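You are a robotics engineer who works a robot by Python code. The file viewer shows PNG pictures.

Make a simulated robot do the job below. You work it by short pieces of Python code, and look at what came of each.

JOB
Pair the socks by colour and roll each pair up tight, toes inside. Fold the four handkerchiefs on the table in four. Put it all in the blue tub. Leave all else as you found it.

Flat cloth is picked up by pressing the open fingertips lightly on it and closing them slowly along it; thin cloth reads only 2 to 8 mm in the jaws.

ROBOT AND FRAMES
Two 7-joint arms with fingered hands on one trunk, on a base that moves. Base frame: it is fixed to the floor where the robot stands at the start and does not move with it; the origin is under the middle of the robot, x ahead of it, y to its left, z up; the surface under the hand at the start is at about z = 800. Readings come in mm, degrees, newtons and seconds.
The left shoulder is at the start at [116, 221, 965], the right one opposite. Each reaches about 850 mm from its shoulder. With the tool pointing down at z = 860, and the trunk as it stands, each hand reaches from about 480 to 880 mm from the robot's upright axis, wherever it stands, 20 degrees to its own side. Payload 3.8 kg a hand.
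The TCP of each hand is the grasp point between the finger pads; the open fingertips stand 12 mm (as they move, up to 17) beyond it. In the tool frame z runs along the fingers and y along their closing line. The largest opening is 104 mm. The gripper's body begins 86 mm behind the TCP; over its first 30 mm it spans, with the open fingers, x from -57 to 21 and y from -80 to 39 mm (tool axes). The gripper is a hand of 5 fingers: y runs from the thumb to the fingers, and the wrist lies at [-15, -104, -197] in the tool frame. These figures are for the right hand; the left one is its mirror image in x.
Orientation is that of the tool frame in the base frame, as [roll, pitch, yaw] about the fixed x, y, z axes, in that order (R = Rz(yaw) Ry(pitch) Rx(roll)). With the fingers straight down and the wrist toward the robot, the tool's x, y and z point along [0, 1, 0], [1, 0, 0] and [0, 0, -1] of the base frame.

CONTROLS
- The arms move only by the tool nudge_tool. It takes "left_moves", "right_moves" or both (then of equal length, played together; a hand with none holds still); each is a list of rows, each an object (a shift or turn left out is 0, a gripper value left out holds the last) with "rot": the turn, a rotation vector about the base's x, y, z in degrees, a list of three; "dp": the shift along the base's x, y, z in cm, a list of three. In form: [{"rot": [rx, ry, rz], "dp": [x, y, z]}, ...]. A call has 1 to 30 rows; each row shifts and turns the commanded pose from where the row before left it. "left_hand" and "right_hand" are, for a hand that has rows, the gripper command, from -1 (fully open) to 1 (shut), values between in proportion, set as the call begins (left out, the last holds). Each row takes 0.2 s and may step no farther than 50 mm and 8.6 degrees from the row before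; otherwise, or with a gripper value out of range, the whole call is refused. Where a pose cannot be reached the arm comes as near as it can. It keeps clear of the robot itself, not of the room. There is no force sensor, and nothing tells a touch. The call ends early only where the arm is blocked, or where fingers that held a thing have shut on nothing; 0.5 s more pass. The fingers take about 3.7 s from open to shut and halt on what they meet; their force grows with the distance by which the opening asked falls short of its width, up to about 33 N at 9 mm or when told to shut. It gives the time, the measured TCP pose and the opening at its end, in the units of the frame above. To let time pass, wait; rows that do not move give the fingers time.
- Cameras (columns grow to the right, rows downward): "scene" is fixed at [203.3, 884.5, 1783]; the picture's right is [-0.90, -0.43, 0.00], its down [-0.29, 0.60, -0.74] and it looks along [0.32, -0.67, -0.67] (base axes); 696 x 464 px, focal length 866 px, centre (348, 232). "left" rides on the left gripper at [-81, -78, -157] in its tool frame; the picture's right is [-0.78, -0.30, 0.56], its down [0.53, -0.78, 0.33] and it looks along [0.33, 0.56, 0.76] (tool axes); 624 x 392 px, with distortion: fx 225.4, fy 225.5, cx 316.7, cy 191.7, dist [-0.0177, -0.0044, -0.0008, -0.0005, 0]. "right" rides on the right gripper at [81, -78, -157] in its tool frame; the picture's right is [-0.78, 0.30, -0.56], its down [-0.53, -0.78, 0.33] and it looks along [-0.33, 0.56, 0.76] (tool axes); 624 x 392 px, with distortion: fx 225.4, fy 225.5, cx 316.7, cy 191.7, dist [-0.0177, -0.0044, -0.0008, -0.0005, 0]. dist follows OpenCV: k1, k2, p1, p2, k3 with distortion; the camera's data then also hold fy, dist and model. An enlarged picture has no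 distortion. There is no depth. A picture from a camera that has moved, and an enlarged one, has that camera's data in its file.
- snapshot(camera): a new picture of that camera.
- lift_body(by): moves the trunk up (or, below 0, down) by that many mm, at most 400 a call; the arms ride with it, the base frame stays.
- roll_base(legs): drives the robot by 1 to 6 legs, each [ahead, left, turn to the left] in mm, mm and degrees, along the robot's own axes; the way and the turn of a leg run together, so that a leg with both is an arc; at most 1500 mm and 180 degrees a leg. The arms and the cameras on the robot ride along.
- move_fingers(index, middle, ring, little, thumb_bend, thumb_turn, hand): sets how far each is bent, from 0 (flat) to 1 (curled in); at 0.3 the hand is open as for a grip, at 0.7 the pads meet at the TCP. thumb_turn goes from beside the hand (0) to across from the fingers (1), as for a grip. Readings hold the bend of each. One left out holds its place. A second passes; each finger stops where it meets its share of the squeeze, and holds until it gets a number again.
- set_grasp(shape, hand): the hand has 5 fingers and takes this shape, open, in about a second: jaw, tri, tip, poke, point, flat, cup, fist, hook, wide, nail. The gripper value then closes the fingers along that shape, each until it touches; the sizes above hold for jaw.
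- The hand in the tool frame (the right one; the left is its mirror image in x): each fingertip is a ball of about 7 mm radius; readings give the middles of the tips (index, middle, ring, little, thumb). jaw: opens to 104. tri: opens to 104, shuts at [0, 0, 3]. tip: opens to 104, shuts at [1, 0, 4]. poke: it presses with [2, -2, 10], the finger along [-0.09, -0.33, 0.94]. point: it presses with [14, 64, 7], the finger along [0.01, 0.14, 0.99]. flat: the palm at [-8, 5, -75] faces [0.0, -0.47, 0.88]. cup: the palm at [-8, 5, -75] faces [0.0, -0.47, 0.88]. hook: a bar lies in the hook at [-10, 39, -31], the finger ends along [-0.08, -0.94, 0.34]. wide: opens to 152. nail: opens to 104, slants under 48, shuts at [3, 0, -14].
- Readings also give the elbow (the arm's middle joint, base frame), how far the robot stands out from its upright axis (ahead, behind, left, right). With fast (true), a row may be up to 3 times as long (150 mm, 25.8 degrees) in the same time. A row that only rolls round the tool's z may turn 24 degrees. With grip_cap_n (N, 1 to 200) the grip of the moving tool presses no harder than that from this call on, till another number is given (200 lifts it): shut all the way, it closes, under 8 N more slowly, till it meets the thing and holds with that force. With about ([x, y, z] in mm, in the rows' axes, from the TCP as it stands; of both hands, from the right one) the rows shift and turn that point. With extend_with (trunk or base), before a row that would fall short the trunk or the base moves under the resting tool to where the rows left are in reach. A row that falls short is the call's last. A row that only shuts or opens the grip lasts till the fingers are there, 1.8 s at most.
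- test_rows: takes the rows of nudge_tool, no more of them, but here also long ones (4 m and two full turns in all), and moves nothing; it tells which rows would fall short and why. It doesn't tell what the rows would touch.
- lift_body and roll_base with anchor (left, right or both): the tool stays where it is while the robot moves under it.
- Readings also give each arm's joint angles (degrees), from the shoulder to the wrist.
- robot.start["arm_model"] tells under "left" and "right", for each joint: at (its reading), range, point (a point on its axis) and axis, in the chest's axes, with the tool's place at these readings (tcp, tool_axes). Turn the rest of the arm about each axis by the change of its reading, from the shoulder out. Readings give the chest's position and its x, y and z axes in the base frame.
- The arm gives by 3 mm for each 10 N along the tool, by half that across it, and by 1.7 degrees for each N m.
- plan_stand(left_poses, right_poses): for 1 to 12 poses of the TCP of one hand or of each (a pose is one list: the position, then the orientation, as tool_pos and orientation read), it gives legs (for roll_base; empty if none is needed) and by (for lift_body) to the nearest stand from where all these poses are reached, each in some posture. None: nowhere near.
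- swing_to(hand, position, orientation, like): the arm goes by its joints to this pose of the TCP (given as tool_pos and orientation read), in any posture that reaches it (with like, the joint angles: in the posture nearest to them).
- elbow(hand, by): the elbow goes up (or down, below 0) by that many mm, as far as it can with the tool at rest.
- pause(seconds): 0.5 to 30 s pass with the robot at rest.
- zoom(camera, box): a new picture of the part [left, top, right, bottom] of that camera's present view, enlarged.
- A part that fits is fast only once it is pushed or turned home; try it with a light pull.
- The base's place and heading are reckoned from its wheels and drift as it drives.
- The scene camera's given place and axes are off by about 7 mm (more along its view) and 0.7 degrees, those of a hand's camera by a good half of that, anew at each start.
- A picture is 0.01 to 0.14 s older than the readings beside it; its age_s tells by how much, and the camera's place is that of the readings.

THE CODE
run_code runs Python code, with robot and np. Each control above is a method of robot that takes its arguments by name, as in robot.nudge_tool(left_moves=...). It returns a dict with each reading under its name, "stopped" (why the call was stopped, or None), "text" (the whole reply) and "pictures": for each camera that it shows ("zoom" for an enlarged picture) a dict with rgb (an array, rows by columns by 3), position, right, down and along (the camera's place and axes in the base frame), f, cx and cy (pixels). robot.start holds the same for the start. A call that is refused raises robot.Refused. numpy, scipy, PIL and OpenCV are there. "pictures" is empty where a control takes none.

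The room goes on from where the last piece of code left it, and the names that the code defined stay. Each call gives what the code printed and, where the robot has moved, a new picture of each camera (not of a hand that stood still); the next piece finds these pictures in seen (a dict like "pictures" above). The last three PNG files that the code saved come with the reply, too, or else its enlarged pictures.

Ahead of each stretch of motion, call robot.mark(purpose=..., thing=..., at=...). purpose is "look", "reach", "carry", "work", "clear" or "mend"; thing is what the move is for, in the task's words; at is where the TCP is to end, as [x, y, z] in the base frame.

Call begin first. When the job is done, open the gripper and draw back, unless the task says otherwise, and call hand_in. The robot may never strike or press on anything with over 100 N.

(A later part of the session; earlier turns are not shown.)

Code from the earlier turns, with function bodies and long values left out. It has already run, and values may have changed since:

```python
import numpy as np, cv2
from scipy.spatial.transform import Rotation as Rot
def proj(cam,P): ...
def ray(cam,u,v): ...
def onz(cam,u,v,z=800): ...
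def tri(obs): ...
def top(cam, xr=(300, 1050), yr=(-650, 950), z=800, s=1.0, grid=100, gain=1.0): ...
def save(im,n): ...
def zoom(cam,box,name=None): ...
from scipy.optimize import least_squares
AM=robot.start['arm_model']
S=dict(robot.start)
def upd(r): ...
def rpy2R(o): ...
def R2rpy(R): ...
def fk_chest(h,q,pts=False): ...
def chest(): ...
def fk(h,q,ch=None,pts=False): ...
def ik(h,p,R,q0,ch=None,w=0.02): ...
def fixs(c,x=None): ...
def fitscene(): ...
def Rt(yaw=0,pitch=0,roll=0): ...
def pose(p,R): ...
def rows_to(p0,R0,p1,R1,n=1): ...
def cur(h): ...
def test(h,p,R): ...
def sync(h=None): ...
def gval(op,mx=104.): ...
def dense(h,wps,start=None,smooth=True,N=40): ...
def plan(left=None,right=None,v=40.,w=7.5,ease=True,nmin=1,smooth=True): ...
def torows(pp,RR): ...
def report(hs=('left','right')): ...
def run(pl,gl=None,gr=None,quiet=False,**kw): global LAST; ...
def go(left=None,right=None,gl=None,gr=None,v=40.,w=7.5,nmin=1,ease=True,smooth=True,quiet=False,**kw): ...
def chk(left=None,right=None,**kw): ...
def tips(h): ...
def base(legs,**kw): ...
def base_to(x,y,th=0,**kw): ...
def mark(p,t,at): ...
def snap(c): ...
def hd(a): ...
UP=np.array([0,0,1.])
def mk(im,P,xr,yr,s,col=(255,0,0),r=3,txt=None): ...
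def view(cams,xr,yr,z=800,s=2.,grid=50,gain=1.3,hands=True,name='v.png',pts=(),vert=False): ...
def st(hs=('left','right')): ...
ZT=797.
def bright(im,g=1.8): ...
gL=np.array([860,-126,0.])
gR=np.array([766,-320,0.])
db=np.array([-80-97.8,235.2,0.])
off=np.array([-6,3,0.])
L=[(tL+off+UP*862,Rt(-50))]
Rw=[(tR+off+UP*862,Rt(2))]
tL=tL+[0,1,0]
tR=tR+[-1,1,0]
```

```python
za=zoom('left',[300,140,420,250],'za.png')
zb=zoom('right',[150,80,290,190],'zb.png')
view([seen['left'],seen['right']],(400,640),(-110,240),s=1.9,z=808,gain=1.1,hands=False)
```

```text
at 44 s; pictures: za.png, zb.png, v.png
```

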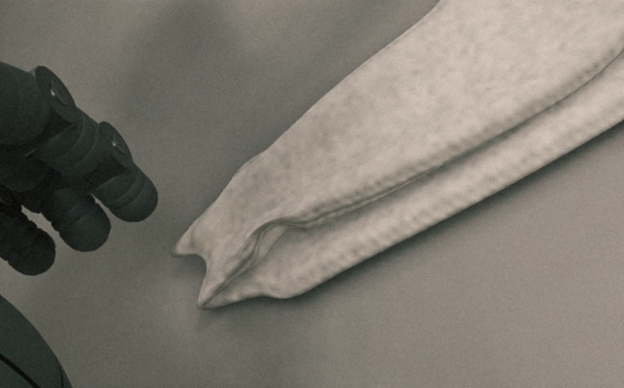

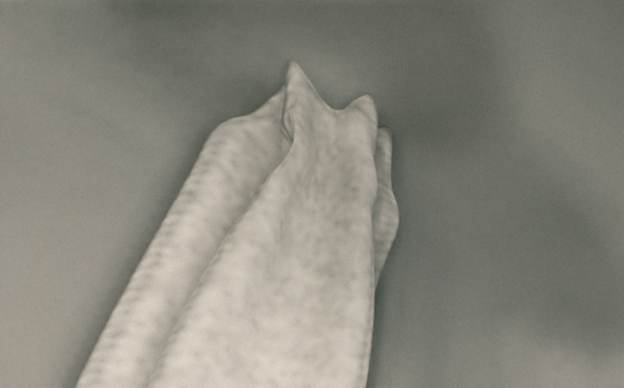

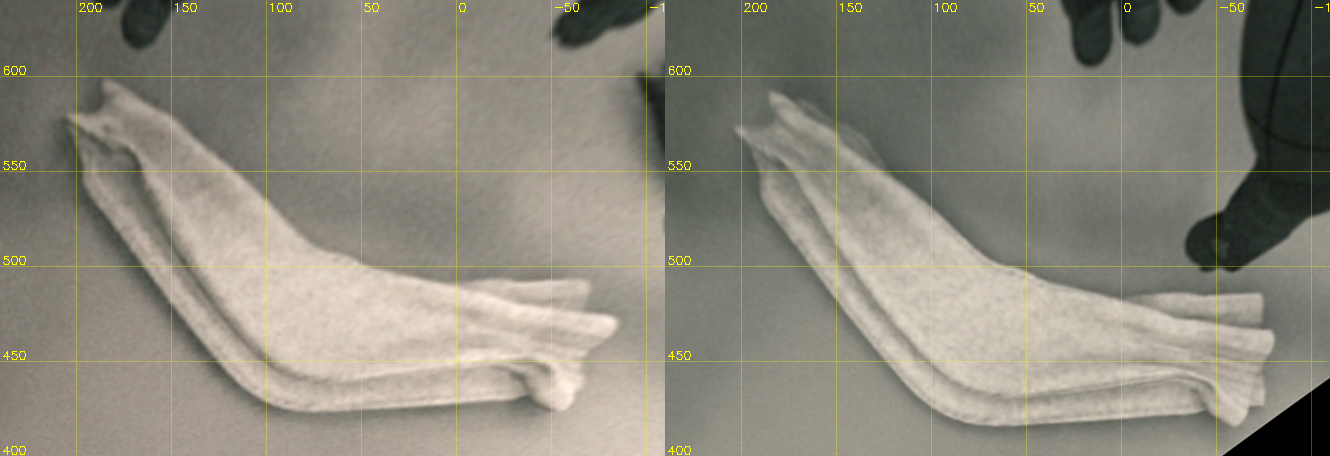

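```python
YAW=42.; T0=np.array([581,194,0.])
def frame(T,yaw):
    global T0,YAW,E,Nn
    T0=np.array([T[0],T[1],0.]); YAW=yaw; E=hd(yaw); Nn=hd(yaw+90)
frame(T0,42.)
def W(u,h,side=6.): return T0-E*u+Nn*side+UP*(ZT+h)     # u: along the sock from the toe, h: above the table
def byF(u,h,op,pitch,side=6.):   # pose from the finger tip centre
    R=Rt(YAW,pitch); return (W(u,h,side)-R@np.array([0,op/2+7,4.]),R)
def byC(u,h,pitch,side=6.):      # pose from the middle between the tips
    R=Rt(YAW,pitch); return (W(u,h,side)-R@np.array([0,0,4.]),R)
mark('reach','toes of the white pair',byF(-10,7,40,-5)[0])
base_to(-15,135,0)
L=[([600,430,925],Rt(-70))]; Rw=[byF(-10,38,40,-5)]
if chk(L,Rw): go(L,Rw,gr=gval(40))
```

```text
base [-17.0, 132.8, -0.4] None
4 rows: every row is in reach
left fingertips at the last pose, as now bent (base frame): [[606.0, 392.0, 922.0], [622.0, 398.0, 922.0], [638.0, 402.0, 925.0], [651.0, 409.0, 937.0], [586.0, 467.0, 923.0]]
right fingertips at the last pose, as now bent (base frame): [[587.0, 217.0, 835.0], [599.0, 204.0, 835.0], [610.0, 193.0, 838.0], [623.0, 184.0, 850.0], [535.0, 161.0, 842.0]]
left: tcp [599.3 430.  925.3] err [-0.7  0.   0.3] rot [-0.2 -0.2 -0.2] open 63.1 elbow [283. 584. 982.] q [113  58 -64  74 112 -92 -47]
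right: tcp [563.9 187.1 841.7] err [-0.8 -0.3  0.4] rot [-0.1 -0.2 -0.1] open 39.6 elbow [ 381. -177.  975.] q [ 112   23  -78   95 -105   75 -150]
at 47 s; pictures: scene, right, left
```

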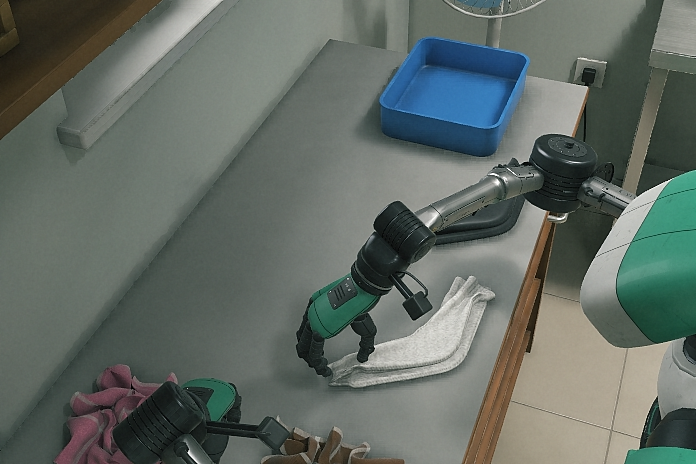

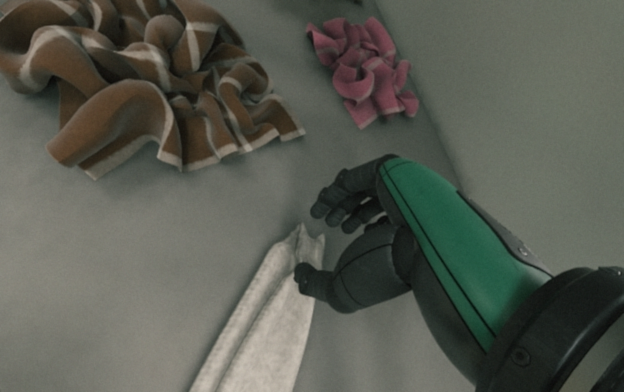

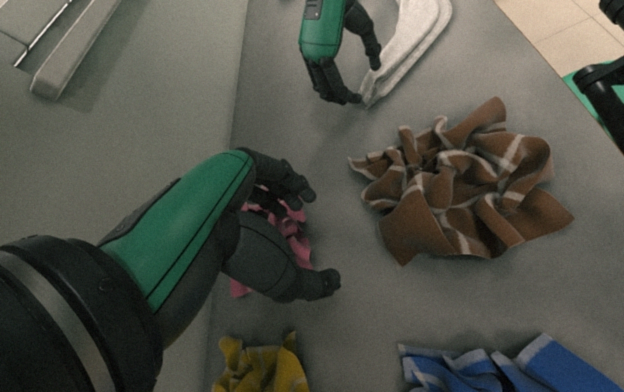

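```python
view([seen['right'],fixs(seen['scene'])],(480,650),(90,260),s=3.5,z=805,gain=1.1,pts=[W(-10,0,12),W(-10,0,-5),W(-10,0,-22),W(44,0,6)],hands=False)
```

```text
at 47 s; pictures: v.png
```

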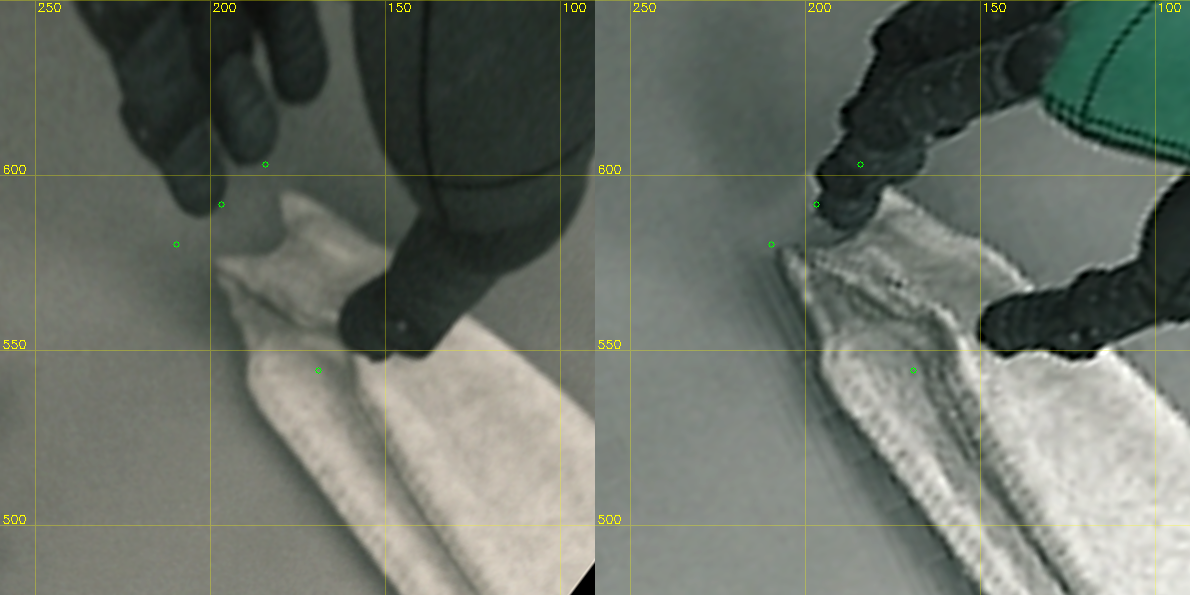

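```python
frame([586,189],42.); sd=3.
mark('reach','toes of the white pair',byF(-9,6.5,40,-5,sd)[0])
go(None,[byF(-9,6.5,40,-5,sd)],v=12,quiet=True); st(['right'])
mark('work','toes of the white pair',byF(30,6.5,0,-15,sd)[0])
go(None,[byF(30,6.5,0,-15,sd)],gr=1,nmin=9,ease=False,quiet=True); st(['right']); print(S['time_s'])
za=zoom('scene',[270,290,450,410],'za.png')
```

```text
right cmd z 809.8 err [-0.7  0.1  1. ] rot [-0.1 -0.2 -0.2] tipz [804.6 805.  808.5 819.8 810.4] open 39.7 [0.55, 0.55, 0.54, 0.55, 0.55, 1.0]
right cmd z 809.2 err [-1.4 -0.1  1.7] rot [ 0.1 -0.   0.3] tipz [804.2 805.6 810.4 821.9 809.2] open 0.0 [0.66, 0.7, 0.72, 0.72, 0.7, 1.0]
51.3
at 51 s; pictures: scene, right, za.png
```

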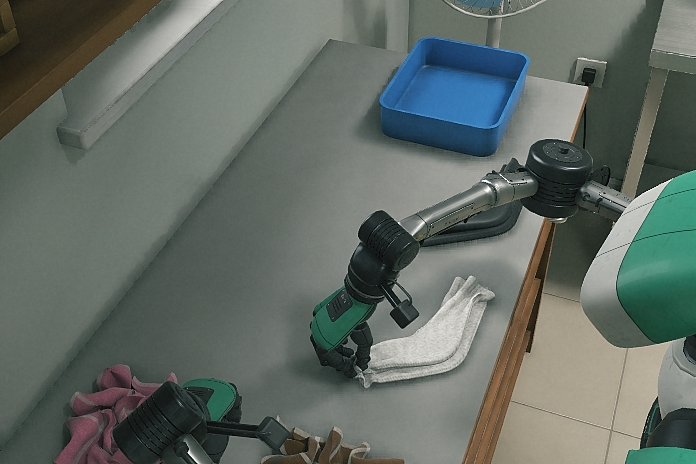

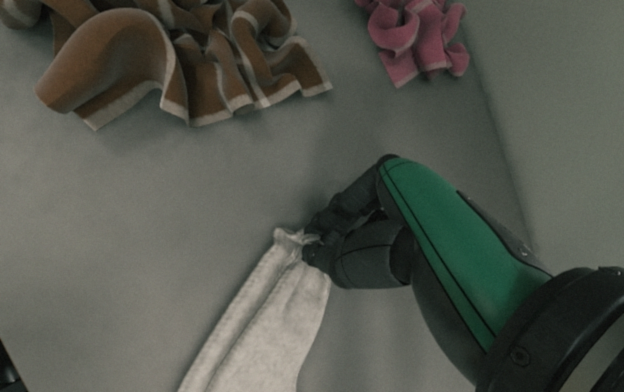

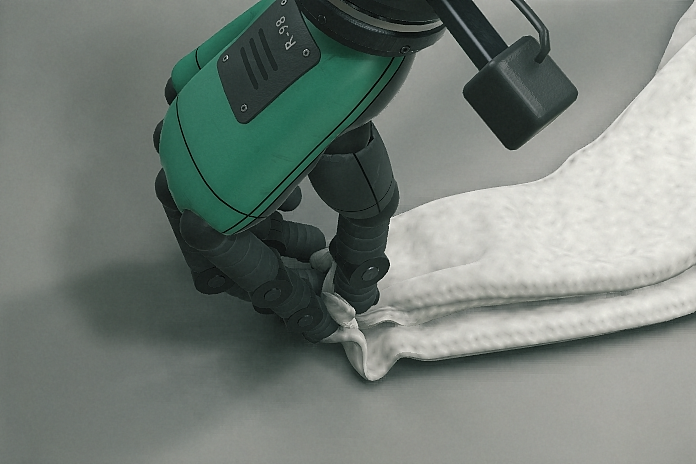

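```python
Rw=[byC(42,22,5,sd),byC(54,32,27,sd),byC(70,33,45,sd)]
mark('work','white pair',Rw[-1][0])
if chk(None,Rw): go(None,Rw,v=10,w=7)
za=zoom('scene',[290,290,470,410],'za.png')
zb=zoom('left',[320,30,440,130],'zb.png')
```

```text
9 rows: every row is in reach
right fingertips at the last pose, as now bent (base frame): [[532.0, 150.0, 834.0], [541.0, 138.0, 834.0], [547.0, 122.0, 833.0], [552.0, 105.0, 842.0], [526.0, 139.0, 823.0]]
right: tcp [527.8 141.5 833.4] err [-2.1 -1.   0.6] rot [ 0.1 -0.1 -0. ] open 0.0 elbow [ 235. -292.  803.] q [  56   48  -48  134 -163   37 -138]
at 54 s; pictures: scene, right, za.png, zb.png
```

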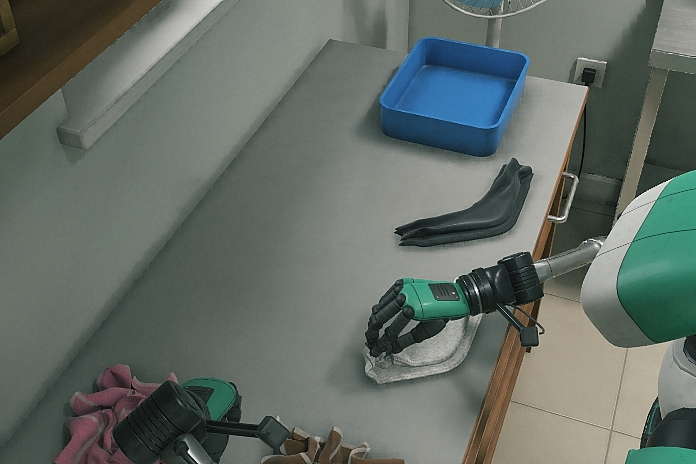

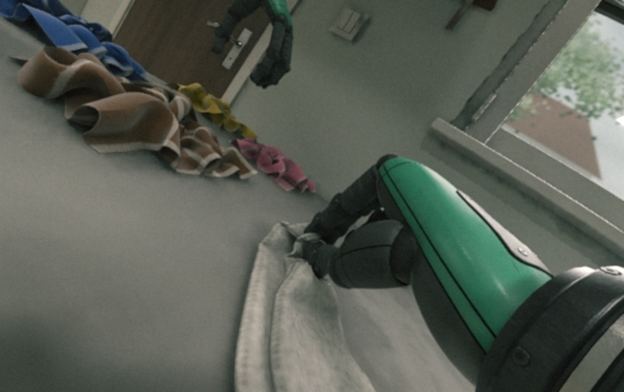

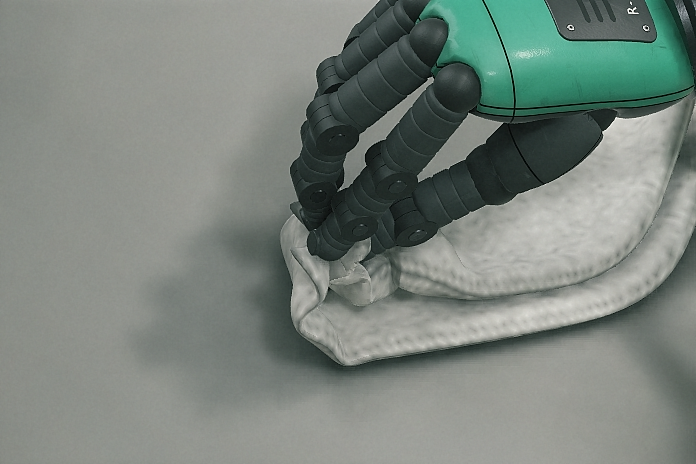

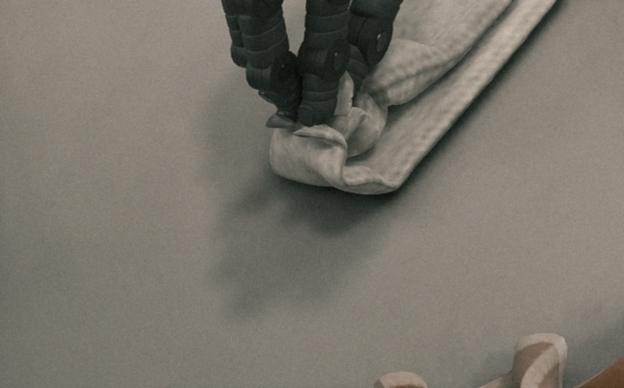

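```python
mark('work','white pair',byF(84,17,36,8,sd)[0])
go(None,[byC(87,27,40,sd)],v=10,quiet=True)
go(None,[byF(84,27,20,22,sd),byF(84,17,36,3,sd)],gr=gval(36),v=8,w=6); st(['right'])
za=zoom('scene',[300,290,480,410],'za.png')
zb=zoom('left',[330,20,450,120],'zb.png')
```

```text
right: tcp [501.7 117.8 816.6] err [-1.2 -0.4 -0.1] rot [0.  0.3 0.3] open 35.6 elbow [ 326. -254.  875.] q [  86   39  -56  123 -120   81 -149]
right cmd z 816.7 err [-1.2 -0.4 -0.1] rot [0.  0.3 0.3] tipz [813.5 814.4 817.6 830.  811.3] open 35.6 [0.56, 0.56, 0.56, 0.56, 0.57, 1.0]
at 57 s; pictures: scene, right, za.png, zb.png
```

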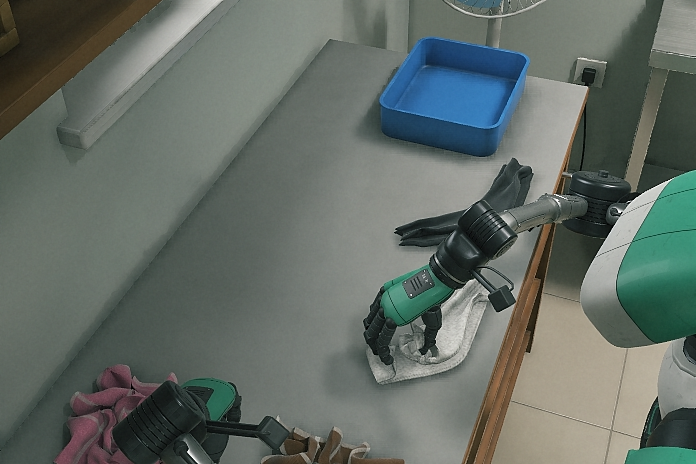

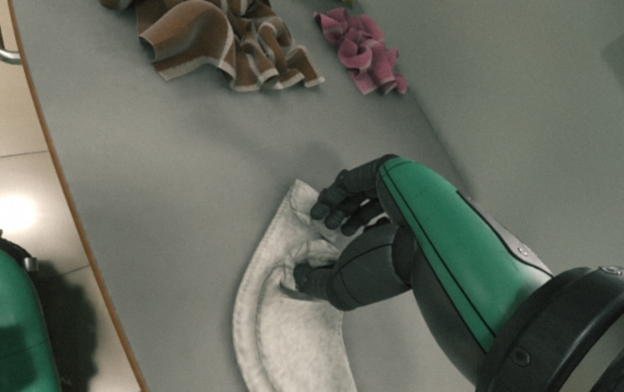

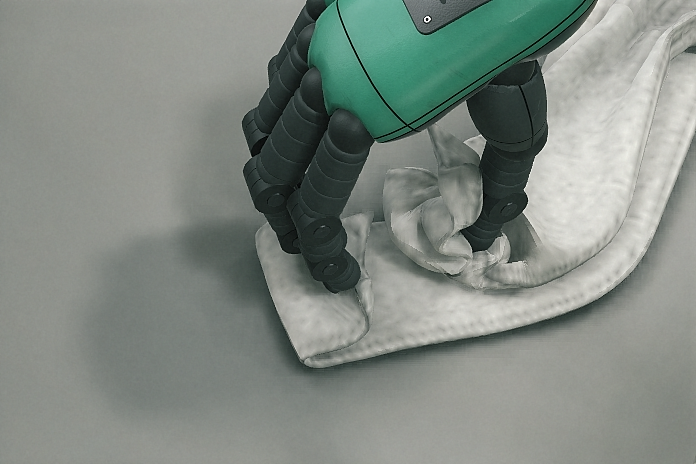

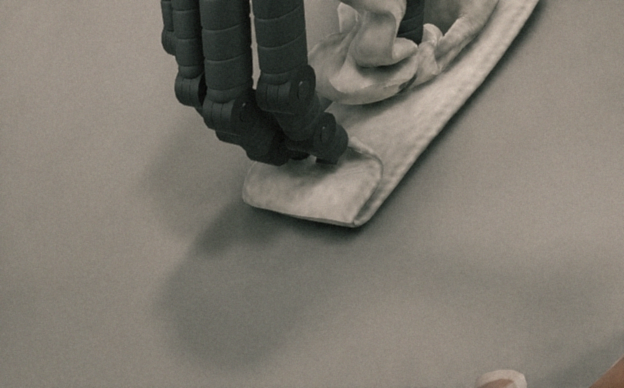

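```python
za=zoom('scene',[380,315,460,375],'za.png')
zb=zoom('right',[240,180,380,320],'zb.png')
zc=zoom('left',[360,0,450,70],'zc.png')
print(S['right_fingertips'])
```

```text
[[6.2, 25.4, 4.4], [-10.7, 25.0, 3.4], [-26.5, 24.6, 0.1], [-42.6, 27.4, -12.2], [-0.1, -28.9, 3.9]]
at 61 s; pictures: za.png, zb.png, zc.png
```

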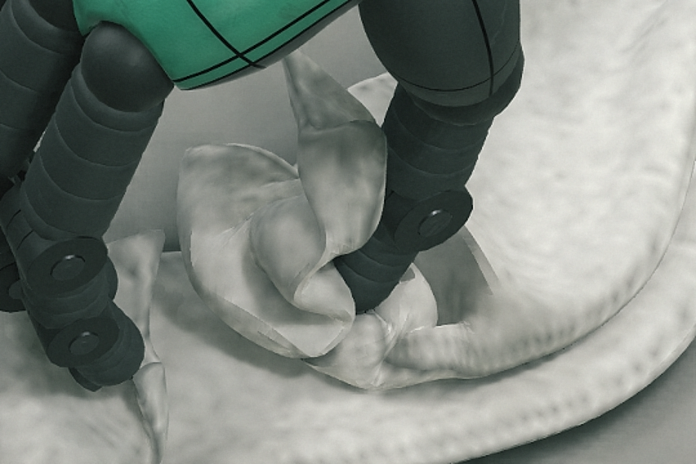

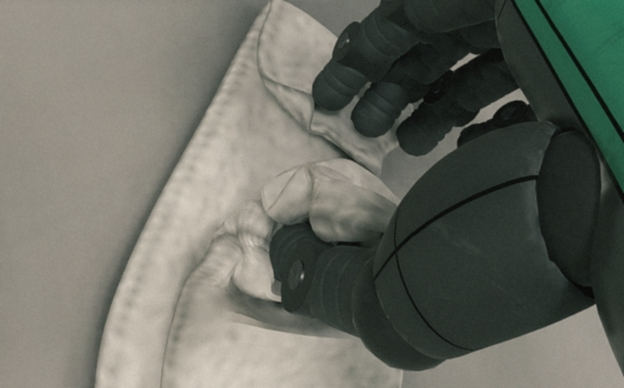

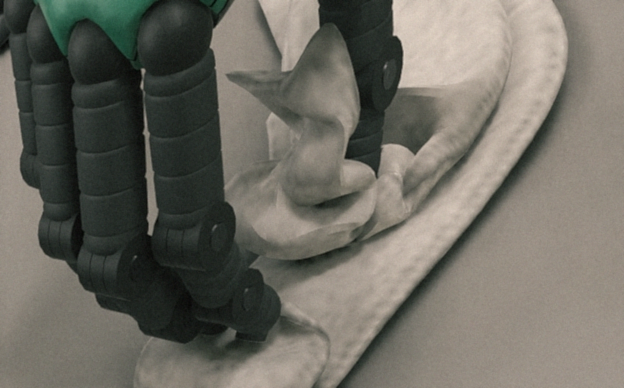

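```python
mark('mend','upper white sock toe',byF(78,42,44,0,sd)[0])
go(None,[byF(82,42,36,0,sd)],v=12)
za=zoom('scene',[350,300,470,380],'za.png')
zb=zoom('right',[240,180,380,320],'zb.png')
zc=zoom('left',[345,5,455,90],'zc.png')
```

```text
right: tcp [503.9 119.  843.3] err [-0.6 -0.6  0.3] rot [ 0.2 -0.1 -0. ] open 37.1 elbow [ 341. -241.  891.] q [  91   36  -55  119 -115   86 -149]
at 62 s; pictures: scene, right, za.png, zb.png, zc.png
```

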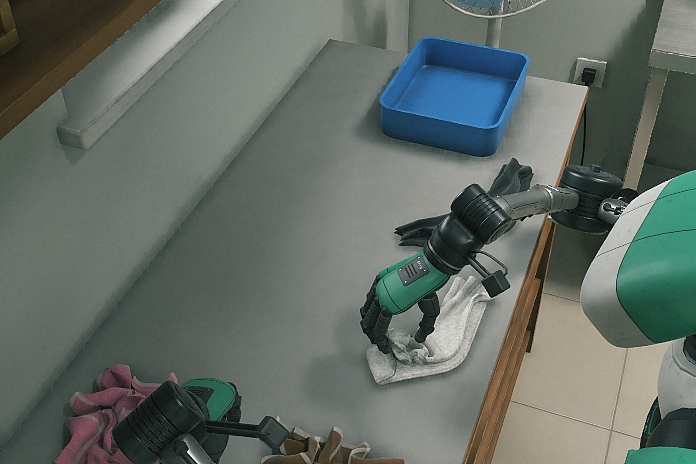

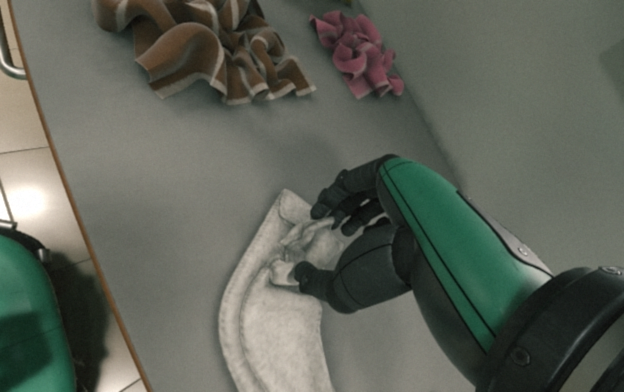

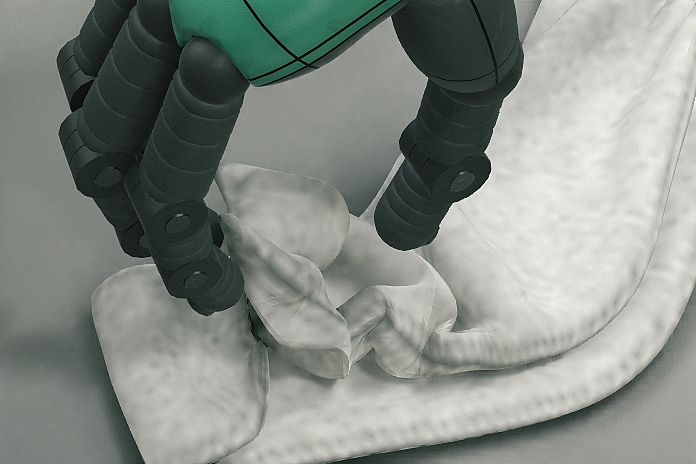

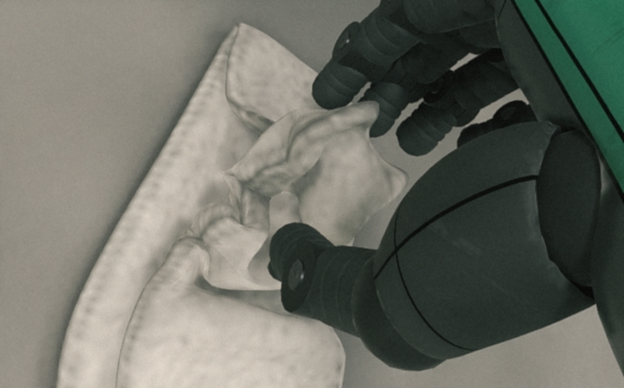

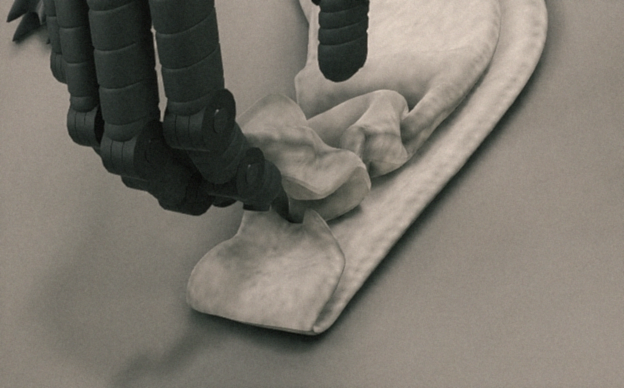

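```python
def U(P): 
    d=np.array(P)-T0; return np.round([-d@E,d@Nn,P[2]-ZT],1)
fa=fixs(za)
for o in ([(fa,228,214),(zb,378,105)],[(fa,220,168),(zb,404,178)],[(fa,348,377),(zb,228,173)],[(fa,98,280),(zc,190,300)],[(zb,242,24),(zc,318,333)]):
    P,e=tri(o); print(U(P),np.round(e,1))
print([U(t) for t in tips('right')])
```

```text
[90.4 -5.6 52.5] [0.5 0.5]
[ 98.4 -34.9  35. ] [0.4 0.4]
[116.3  14.9   4.8] [0.3 0.3]
[ 68.1 -39.2  -3.7] [0.1 0.1]
[61.9 32.9  4. ] [0.1 0.1]
[array([82.4,  9.1, 42. ]), array([82.8, -7.8, 43. ]), array([ 83.3, -23.6,  46.2]), array([ 80.5, -39.7,  58.5]), array([133.4,   3.1,  43. ])]
at 62 s; pictures: none, as the robot has not moved
```

```python
sd=-9.
mark('mend','upper white sock toe',byC(70,105,0,-3)[0])
go(None,[byF(83,31,24,-8,sd),byF(85,29,0,-12,sd)],gr=1,nmin=8,ease=False,quiet=True); st(['right'])
go(None,[byC(86,65,-10,-6),byC(66,100,-10,-3)],v=14)
za=zoom('scene',[300,260,480,400],'za.png')
zc=zoom('left',[320,0,470,120],'zc.png')
```

```text
right cmd z 831.4 err [-1.9 -0.1  0.6] rot [ 0.2 -0.1  0.1] tipz [827.8 826.2 832.8 844.5 829.6] open 0.0 [0.69, 0.71, 0.72, 0.72, 0.7, 1.0]
right: tcp [537.9 141.9 901.2] err [-1.6 -1.2  0.3] rot [-0.1  0.  -0. ] open 0.0 elbow [ 381. -173.  946.] q [ 104   21  -57   97 -107   97 -154]
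at 66 s; pictures: scene, right, za.png, zc.png
```

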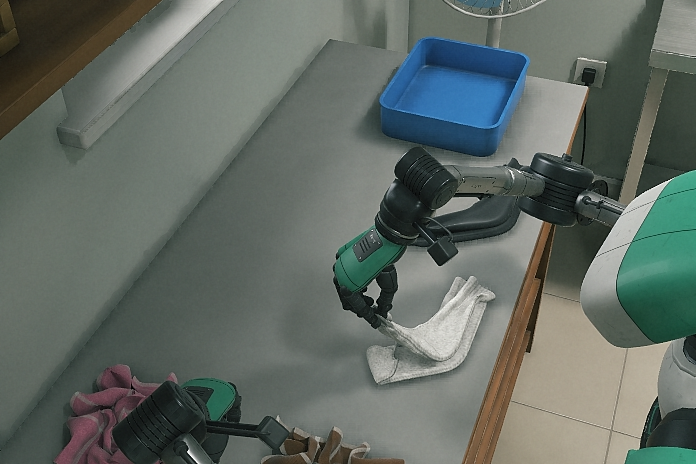

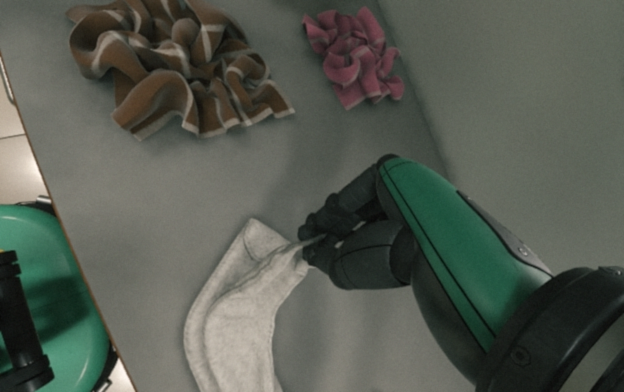

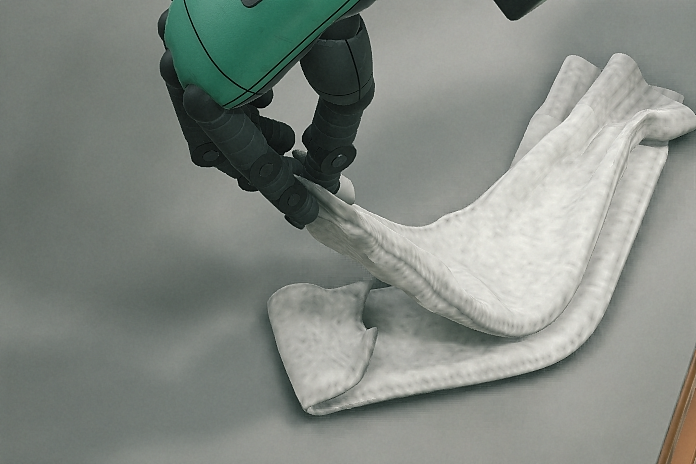

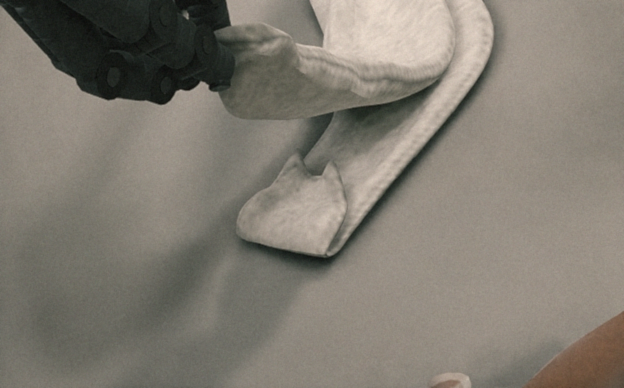

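```python
sd=4.
Rw=[byC(36,66,-10,2),byC(20,36,-10,sd),byC(42,54,8,sd),byC(74,56,26,sd),byC(101,41,36,sd)]
mark('mend','upper white sock toe',Rw[-1][0])
if chk(None,Rw): go(None,Rw,v=13,w=7)
za=zoom('scene',[320,290,480,400],'za.png')
zc=zoom('left',[330,10,450,105],'zc.png')
```

```text
10 rows: every row is in reach
right fingertips at the last pose, as now bent (base frame): [[502.0, 132.0, 840.0], [517.0, 116.0, 839.0], [523.0, 102.0, 842.0], [530.0, 86.0, 853.0], [502.0, 118.0, 834.0]]
right: tcp [504.8 122.2 842.3] err [-1.7 -0.6  1.1] rot [ 0.1 -0.1 -0.1] open 0.0 elbow [ 245. -314.  843.] q [  66   54  -50  139 -149   47 -138]
at 70 s; pictures: scene, right, za.png, zc.png
```

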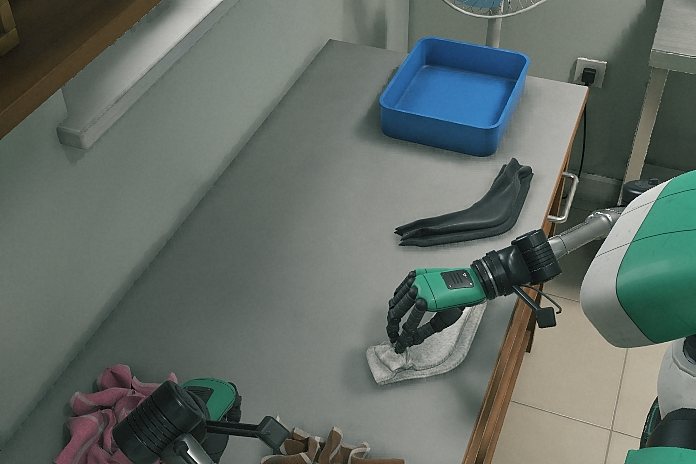

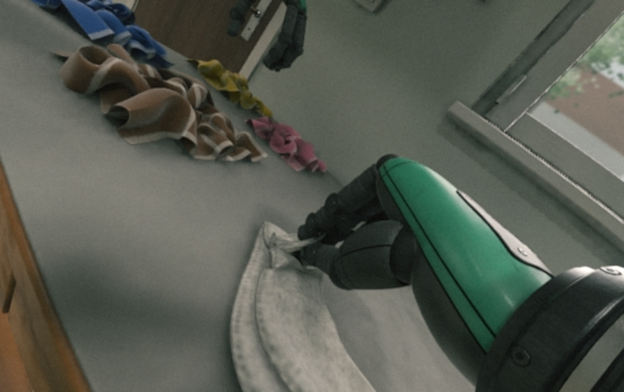

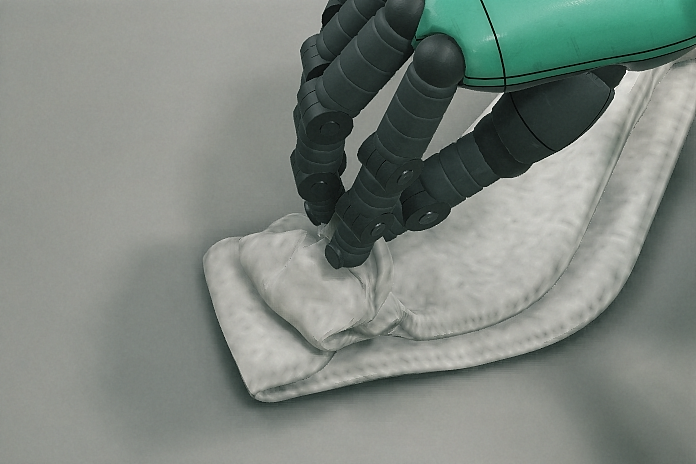

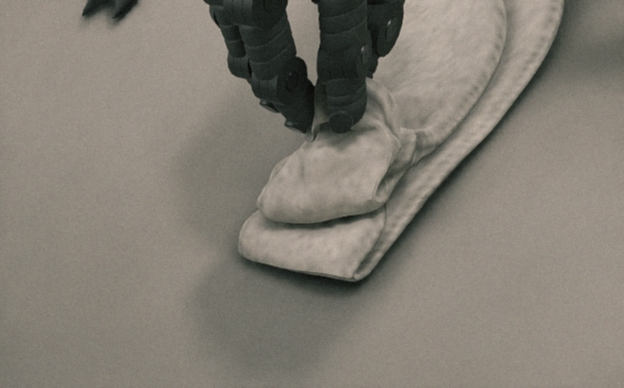

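```python
report()
Rw=[byC(110,35,36,sd)]
mark('mend','upper white sock toe',Rw[-1][0])
go(None,Rw,v=10,quiet=True)
go(None,[byF(108,38,12,28,sd),byF(110,34,28,8,sd)],gr=gval(28),v=8,w=6,quiet=True); st(['right'])
mark('reach','fold of the white pair',byF(52,50,50,-10,sd)[0])
go(None,[byF(96,56,36,2,sd),byF(54,52,50,-10,sd)],gr=gval(50),v=18)
za=zoom('scene',[330,290,490,400],'za.png')
zb=zoom('right',[220,190,380,350],'zb.png')
zc=zoom('left',[340,0,460,95],'zc.png')
```

```text
left: tcp [599.6 429.6 925.4] err [-0.4 -0.4  0.4] rot [-0.1 -0.1 -0.1] open 63.1 elbow [284. 584. 982.] q [113  58 -64  74 112 -92 -47]
right: tcp [504.8 122.2 842.3] err [-1.7 -0.6  1.1] rot [ 0.1 -0.1 -0.1] open 0.0 elbow [ 245. -314.  843.] q [  66   54  -50  139 -149   47 -138]
right cmd z 832.0 err [-1.3 -0.5  0.7] rot [-0.1  0.2 -0.1] tipz [832.  831.5 834.8 847.9 826.4] open 29.9 [0.59, 0.6, 0.59, 0.6, 0.59, 1.0]
right: tcp [519.  134.6 858.4] err [-1.3 -0.6 -0.1] rot [ 0.3 -0.  -0.1] open 49.3 elbow [ 370. -198.  924.] q [ 100   26  -59  105 -109   94 -151]
at 74 s; pictures: scene, right, za.png, zb.png, zc.png
```

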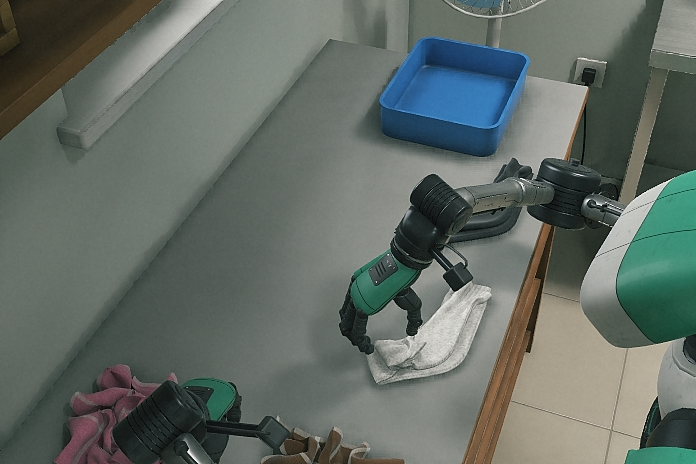

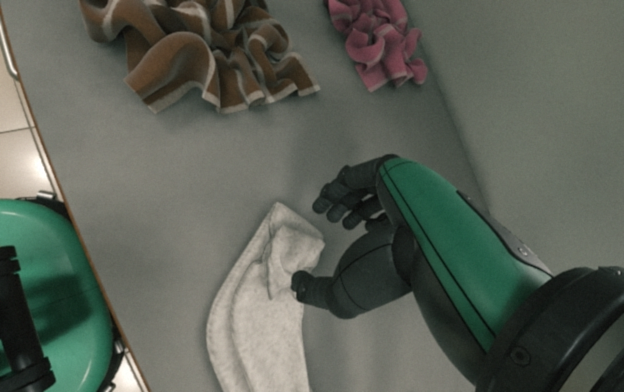

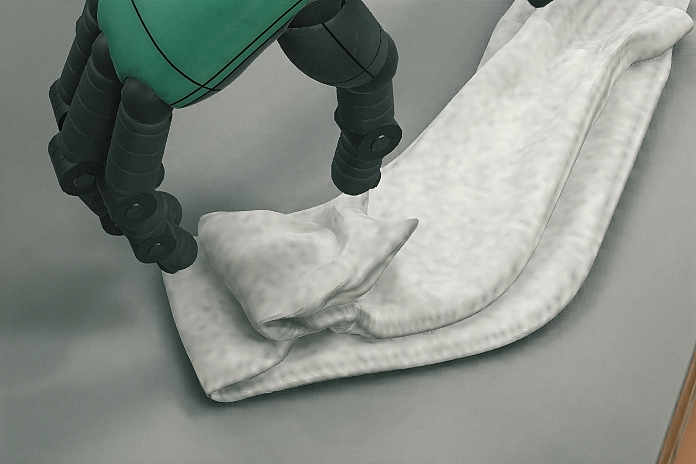

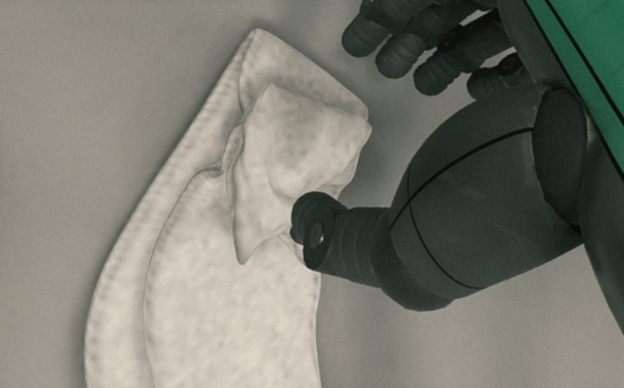

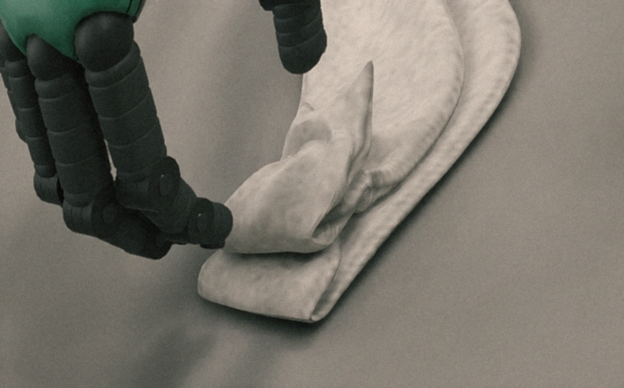

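```python
fa=fixs(za)
for n,o in (('low fold L',[(fa,212,398),(zb,254,29)]),('up fold L',[(fa,268,335),(zb,270,85)]),('up fold R',[(fa,203,218),(zb,370,125)]),('up tip L',[(fa,417,220),(zb,242,263)]),('up tip L',[(zc,371,62),(zb,242,263)]),('low R',[(zc,200,285),(zb,366,108)])):
    P,e=tri(o); print(n,U(P),np.round(e,1))
view([seen['right']],(400,620),(-100,220),s=3,z=808,gain=1.1,pts=[W(u,0,0) for u in range(0,200,20)],hands=False)
```

```text
low fold L [62.3 33.5  1.6] [0.5 0.5]
up fold L [84.7 20.  13. ] [1.4 1.4]
up fold R [ 78.2 -29.3  19.1] [0. 0.]
up tip L [146.7   2.1  29.3] [1.9 1.9]
up tip L [146.8   3.7  34.8] [2. 2.]
low R [ 66.5 -34.2   2.1] [1.2 1.2]
at 74 s; pictures: v.png
```

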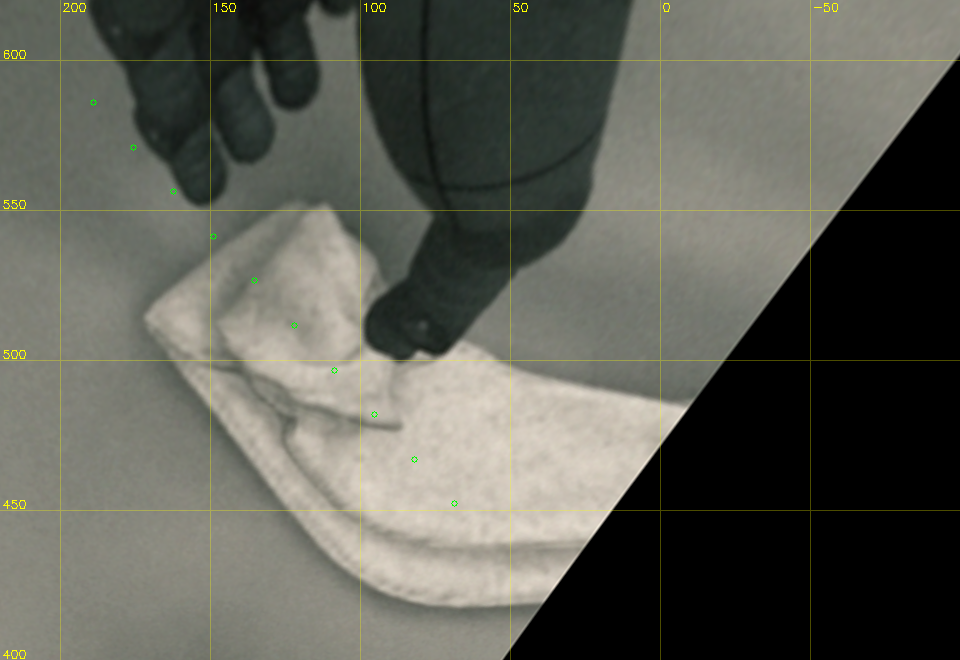

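```python
def chest_at(bx,by,bh,dz=0):
    c,C=chest(); x,y,h=S['robot x, y, heading']
    R0=Rot.from_euler('z',h,degrees=True).as_matrix(); R1=Rot.from_euler('z',bh,degrees=True).as_matrix()
    return R1@R0.T@(c-[x,y,0])+[bx,by,dz], R1@R0.T@C
def ik2(h,p,R,q0,ch):
    lo,hi=np.array(AM[h]['range']).T; lo=lo+1; hi=hi-1
    q0=np.clip(q0,lo+.1,hi-.1); mid=(lo+hi)/2; half=(hi-lo)/2
    def f(q):
        pp,RR=fk(h,q,ch)
        return np.r_[pp-p,200*Rot.from_matrix(RR@R.T).as_rotvec(),0.01*(q-q0),2*((q-mid)/half)**6]
    s=least_squares(f,q0,bounds=(lo,hi),max_nfev=40); e=s.fun
    return s.x,np.linalg.norm(e[:6])
def trial(h,poses,b,q=None):
    q=np.array(S[h+'_joint angles'] if q is None else q,float); ch=chest_at(*b); out=[]
    for p,R in poses:
        q,e=ik2(h,np.array(p,float),R,q,ch); el=fk(h,q,ch,True)[2][3]
        out.append(f"e{e:.0f} q{np.round(q[3:]).astype(int)} el{np.round(el).astype(int)}")
    print(b); print('   '+'\n   '.join(out))
poses=[([510,125,812],Rt(42,-20)),([482,96,835],Rt(42,45)),([490,95,815],Rt(67,-25)),([458,35,840],Rt(85,45)),([456,30,815],Rt(92,-30)),([458,-50,845],Rt(92,45))]
for b in [(-80,0,0,0),(-80,0,20,0),(-60,-80,25,0),(-60,-80,25,120),(-80,-40,30,120)]: trial('right',poses,b)
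```

```text
(-80, 0, 0, 0)
   e0 q[  63  -94   81 -157] el[ 330 -188  994]
   e4 q[ 124 -163   50 -171] el[ 165 -261  703]
   e28 q[  76  -90   82 -171] el[ 331 -221 1001]
   e0 q[ 106 -143  -34 -124] el[ 256 -405 1041]
   e97 q[  96 -163  -39  -76] el[ 217 -172 1195]
   e0 q[ 100 -155  -53 -116] el[ 230 -430 1044]
(-80, 0, 20, 0)
   e0 q[  92  -96   84 -145] el[ 397 -217  987]
   e1 q[ 142 -163   53 -171] el[ 168 -251  691]
   e0 q[  94  -93   92 -171] el[ 396 -225  962]
   e0 q[ 122 -133  -39 -137] el[ 268 -382 1085]
   e126 q[ 124 -163  -25  -98] el[ 261 -284 1187]
   e0 q[ 114 -139  -63 -133] el[ 251 -372 1120]
(-60, -80, 25, 0)
   e0 q[  89  -97   84 -138] el[ 434 -227  990]
   e31 q[ 139 -163   59 -167] el[ 238 -295  696]
   e0 q[  91  -95   91 -164] el[ 435 -236  966]
   e2 q[ 129 -163  -16 -114] el[ 316 -465  986]
   e36 q[ 109  -90   94 -171] el[ 430 -282  981]
   e0 q[ 124 -138  -49 -134] el[ 286 -445 1104]
(-60, -80, 25, 120)
   e0 q[  89 -109   76 -137] el[ 433 -229 1046]
   e36 q[ 129 -163   30 -171] el[ 175 -337  815]
   e0 q[  92 -103   80 -164] el[ 431 -243 1036]
   e0 q[ 120 -145  -22 -148] el[ 339 -446 1059]
   e29 q[ 111  -90   64 -171] el[ 426 -272 1144]
   e10 q[ 114 -163  -42 -133] el[ 306 -473 1078]
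(-80, -40, 30, 120)
   e0 q[  98 -109   75 -139] el[ 420 -227 1046]
   e19 q[ 134 -163   27 -171] el[ 137 -312  828]
   e0 q[ 100 -104   81 -167] el[ 414 -239 1029]
   e0 q[ 119 -156  -30 -138] el[ 299 -415 1075]
   e37 q[ 119  -90   57 -171] el[ 401 -250 1180]
   e32 q[ 108 -163  -54 -135] el[ 272 -430 1066]
at 74 s; pictures: none, as the robot has not moved
```

```python
sd=3.
mark('reach','fold of the white pair',byF(54,6.5,54,-9,sd)[0])
go(None,[byF(54,6.5,54,-9,sd)],gr=gval(54),v=14,quiet=True); st(['right'])
mark('work','white pair',byF(97,6.8,12,-22,sd)[0])
go(None,[byF(97,6.8,12,-22,sd)],gr=gval(12),nmin=8,ease=False,quiet=True); st(['right']); print([U(t) for t in tips('right')])
za=zoom('scene',[330,290,490,400],'za.png')
zb=zoom('right',[220,190,380,350],'zb.png')
zc=zoom('left',[340,0,460,95],'zc.png')
```

```text
right cmd z 812.8 err [-1.  -0.8  0.3] rot [-0.1 -0.1  0. ] tipz [804.  804.  806.9 819.8 815.4] open 52.6 [0.5, 0.5, 0.5, 0.49, 0.5, 1.0]
right cmd z 812.4 err [-1.1 -0.4  1.1] rot [0.  0.1 0. ] tipz [804.7 805.3 808.5 818.7 815.9] open 13.0 [0.65, 0.65, 0.66, 0.65, 0.65, 1.0]
[array([97.5,  9.3,  7.7]), array([98.3, -7.9,  8.3]), array([ 96.9, -23.7,  11.5]), array([ 89.3, -40.2,  21.7]), array([123. ,   2.9,  18.9])]
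at 77 s; pictures: scene, right, za.png, zb.png, zc.png
```

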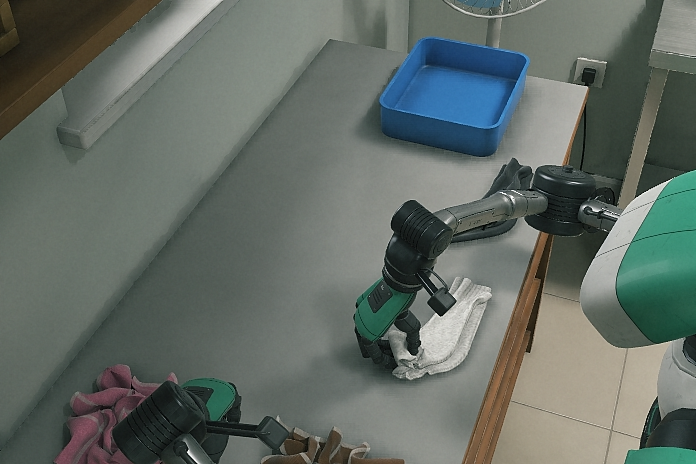

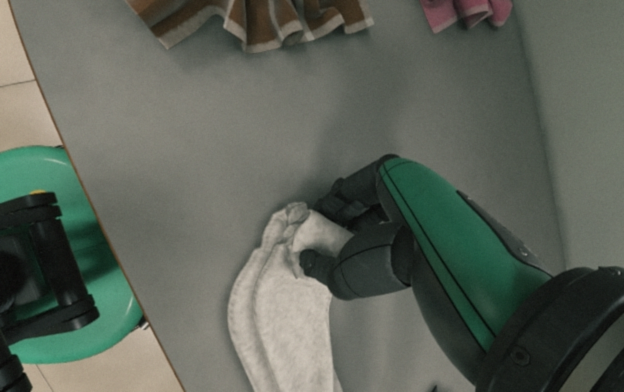

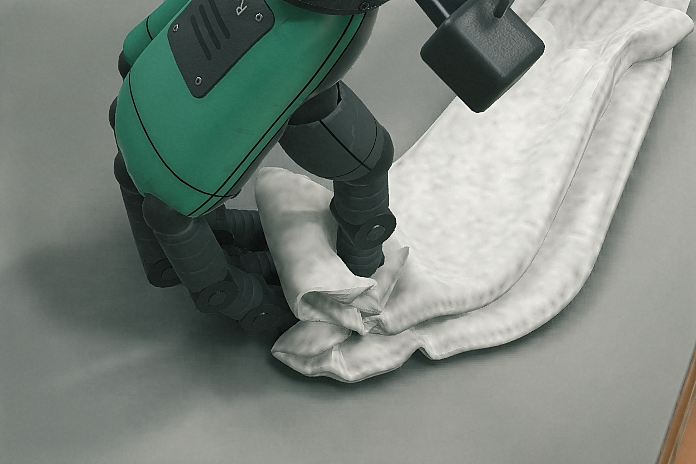

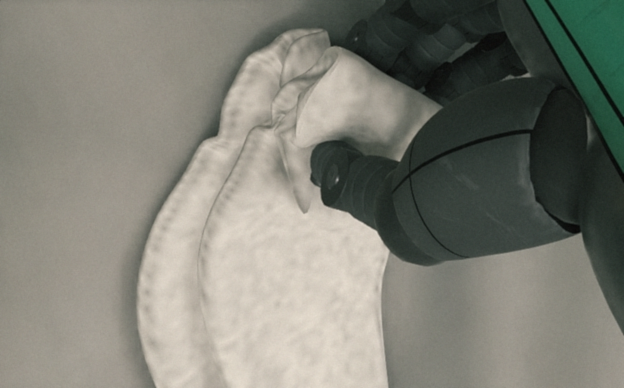

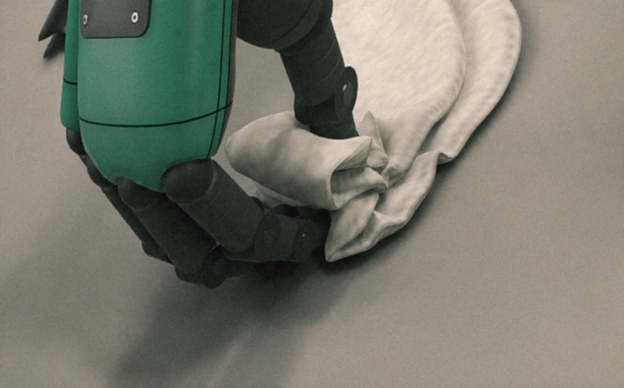

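```python
mark('work','white pair',byC(114,28,-5,sd)[0])
go(None,[byF(108,6.5,0,-18,sd)],gr=1,nmin=4,ease=False,quiet=True); st(['right']); print([U(t) for t in tips('right')])
go(None,[byC(113,28,-8,sd)],v=8,quiet=True)
za=zoom('scene',[340,300,480,395],'za.png')
zb=zoom('right',[220,190,380,350],'zb.png')
zc=zoom('left',[350,0,460,85],'zc.png')
```

```text
right cmd z 809.5 err [-0.7  0.5  2.4] rot [-0.1 -0.1 -0.1] tipz [804.6 804.1 812.3 823.2 811.3] open 0.0 [0.66, 0.69, 0.72, 0.72, 0.7, 1.0]
[array([109. ,   9.5,   7.6]), array([107.8,  -7.4,   7.1]), array([113.9, -24.6,  15.3]), array([108.7, -39.1,  26.2]), array([125.8,   3.8,  14.3])]
at 81 s; pictures: scene, right, za.png, zb.png, zc.png
```

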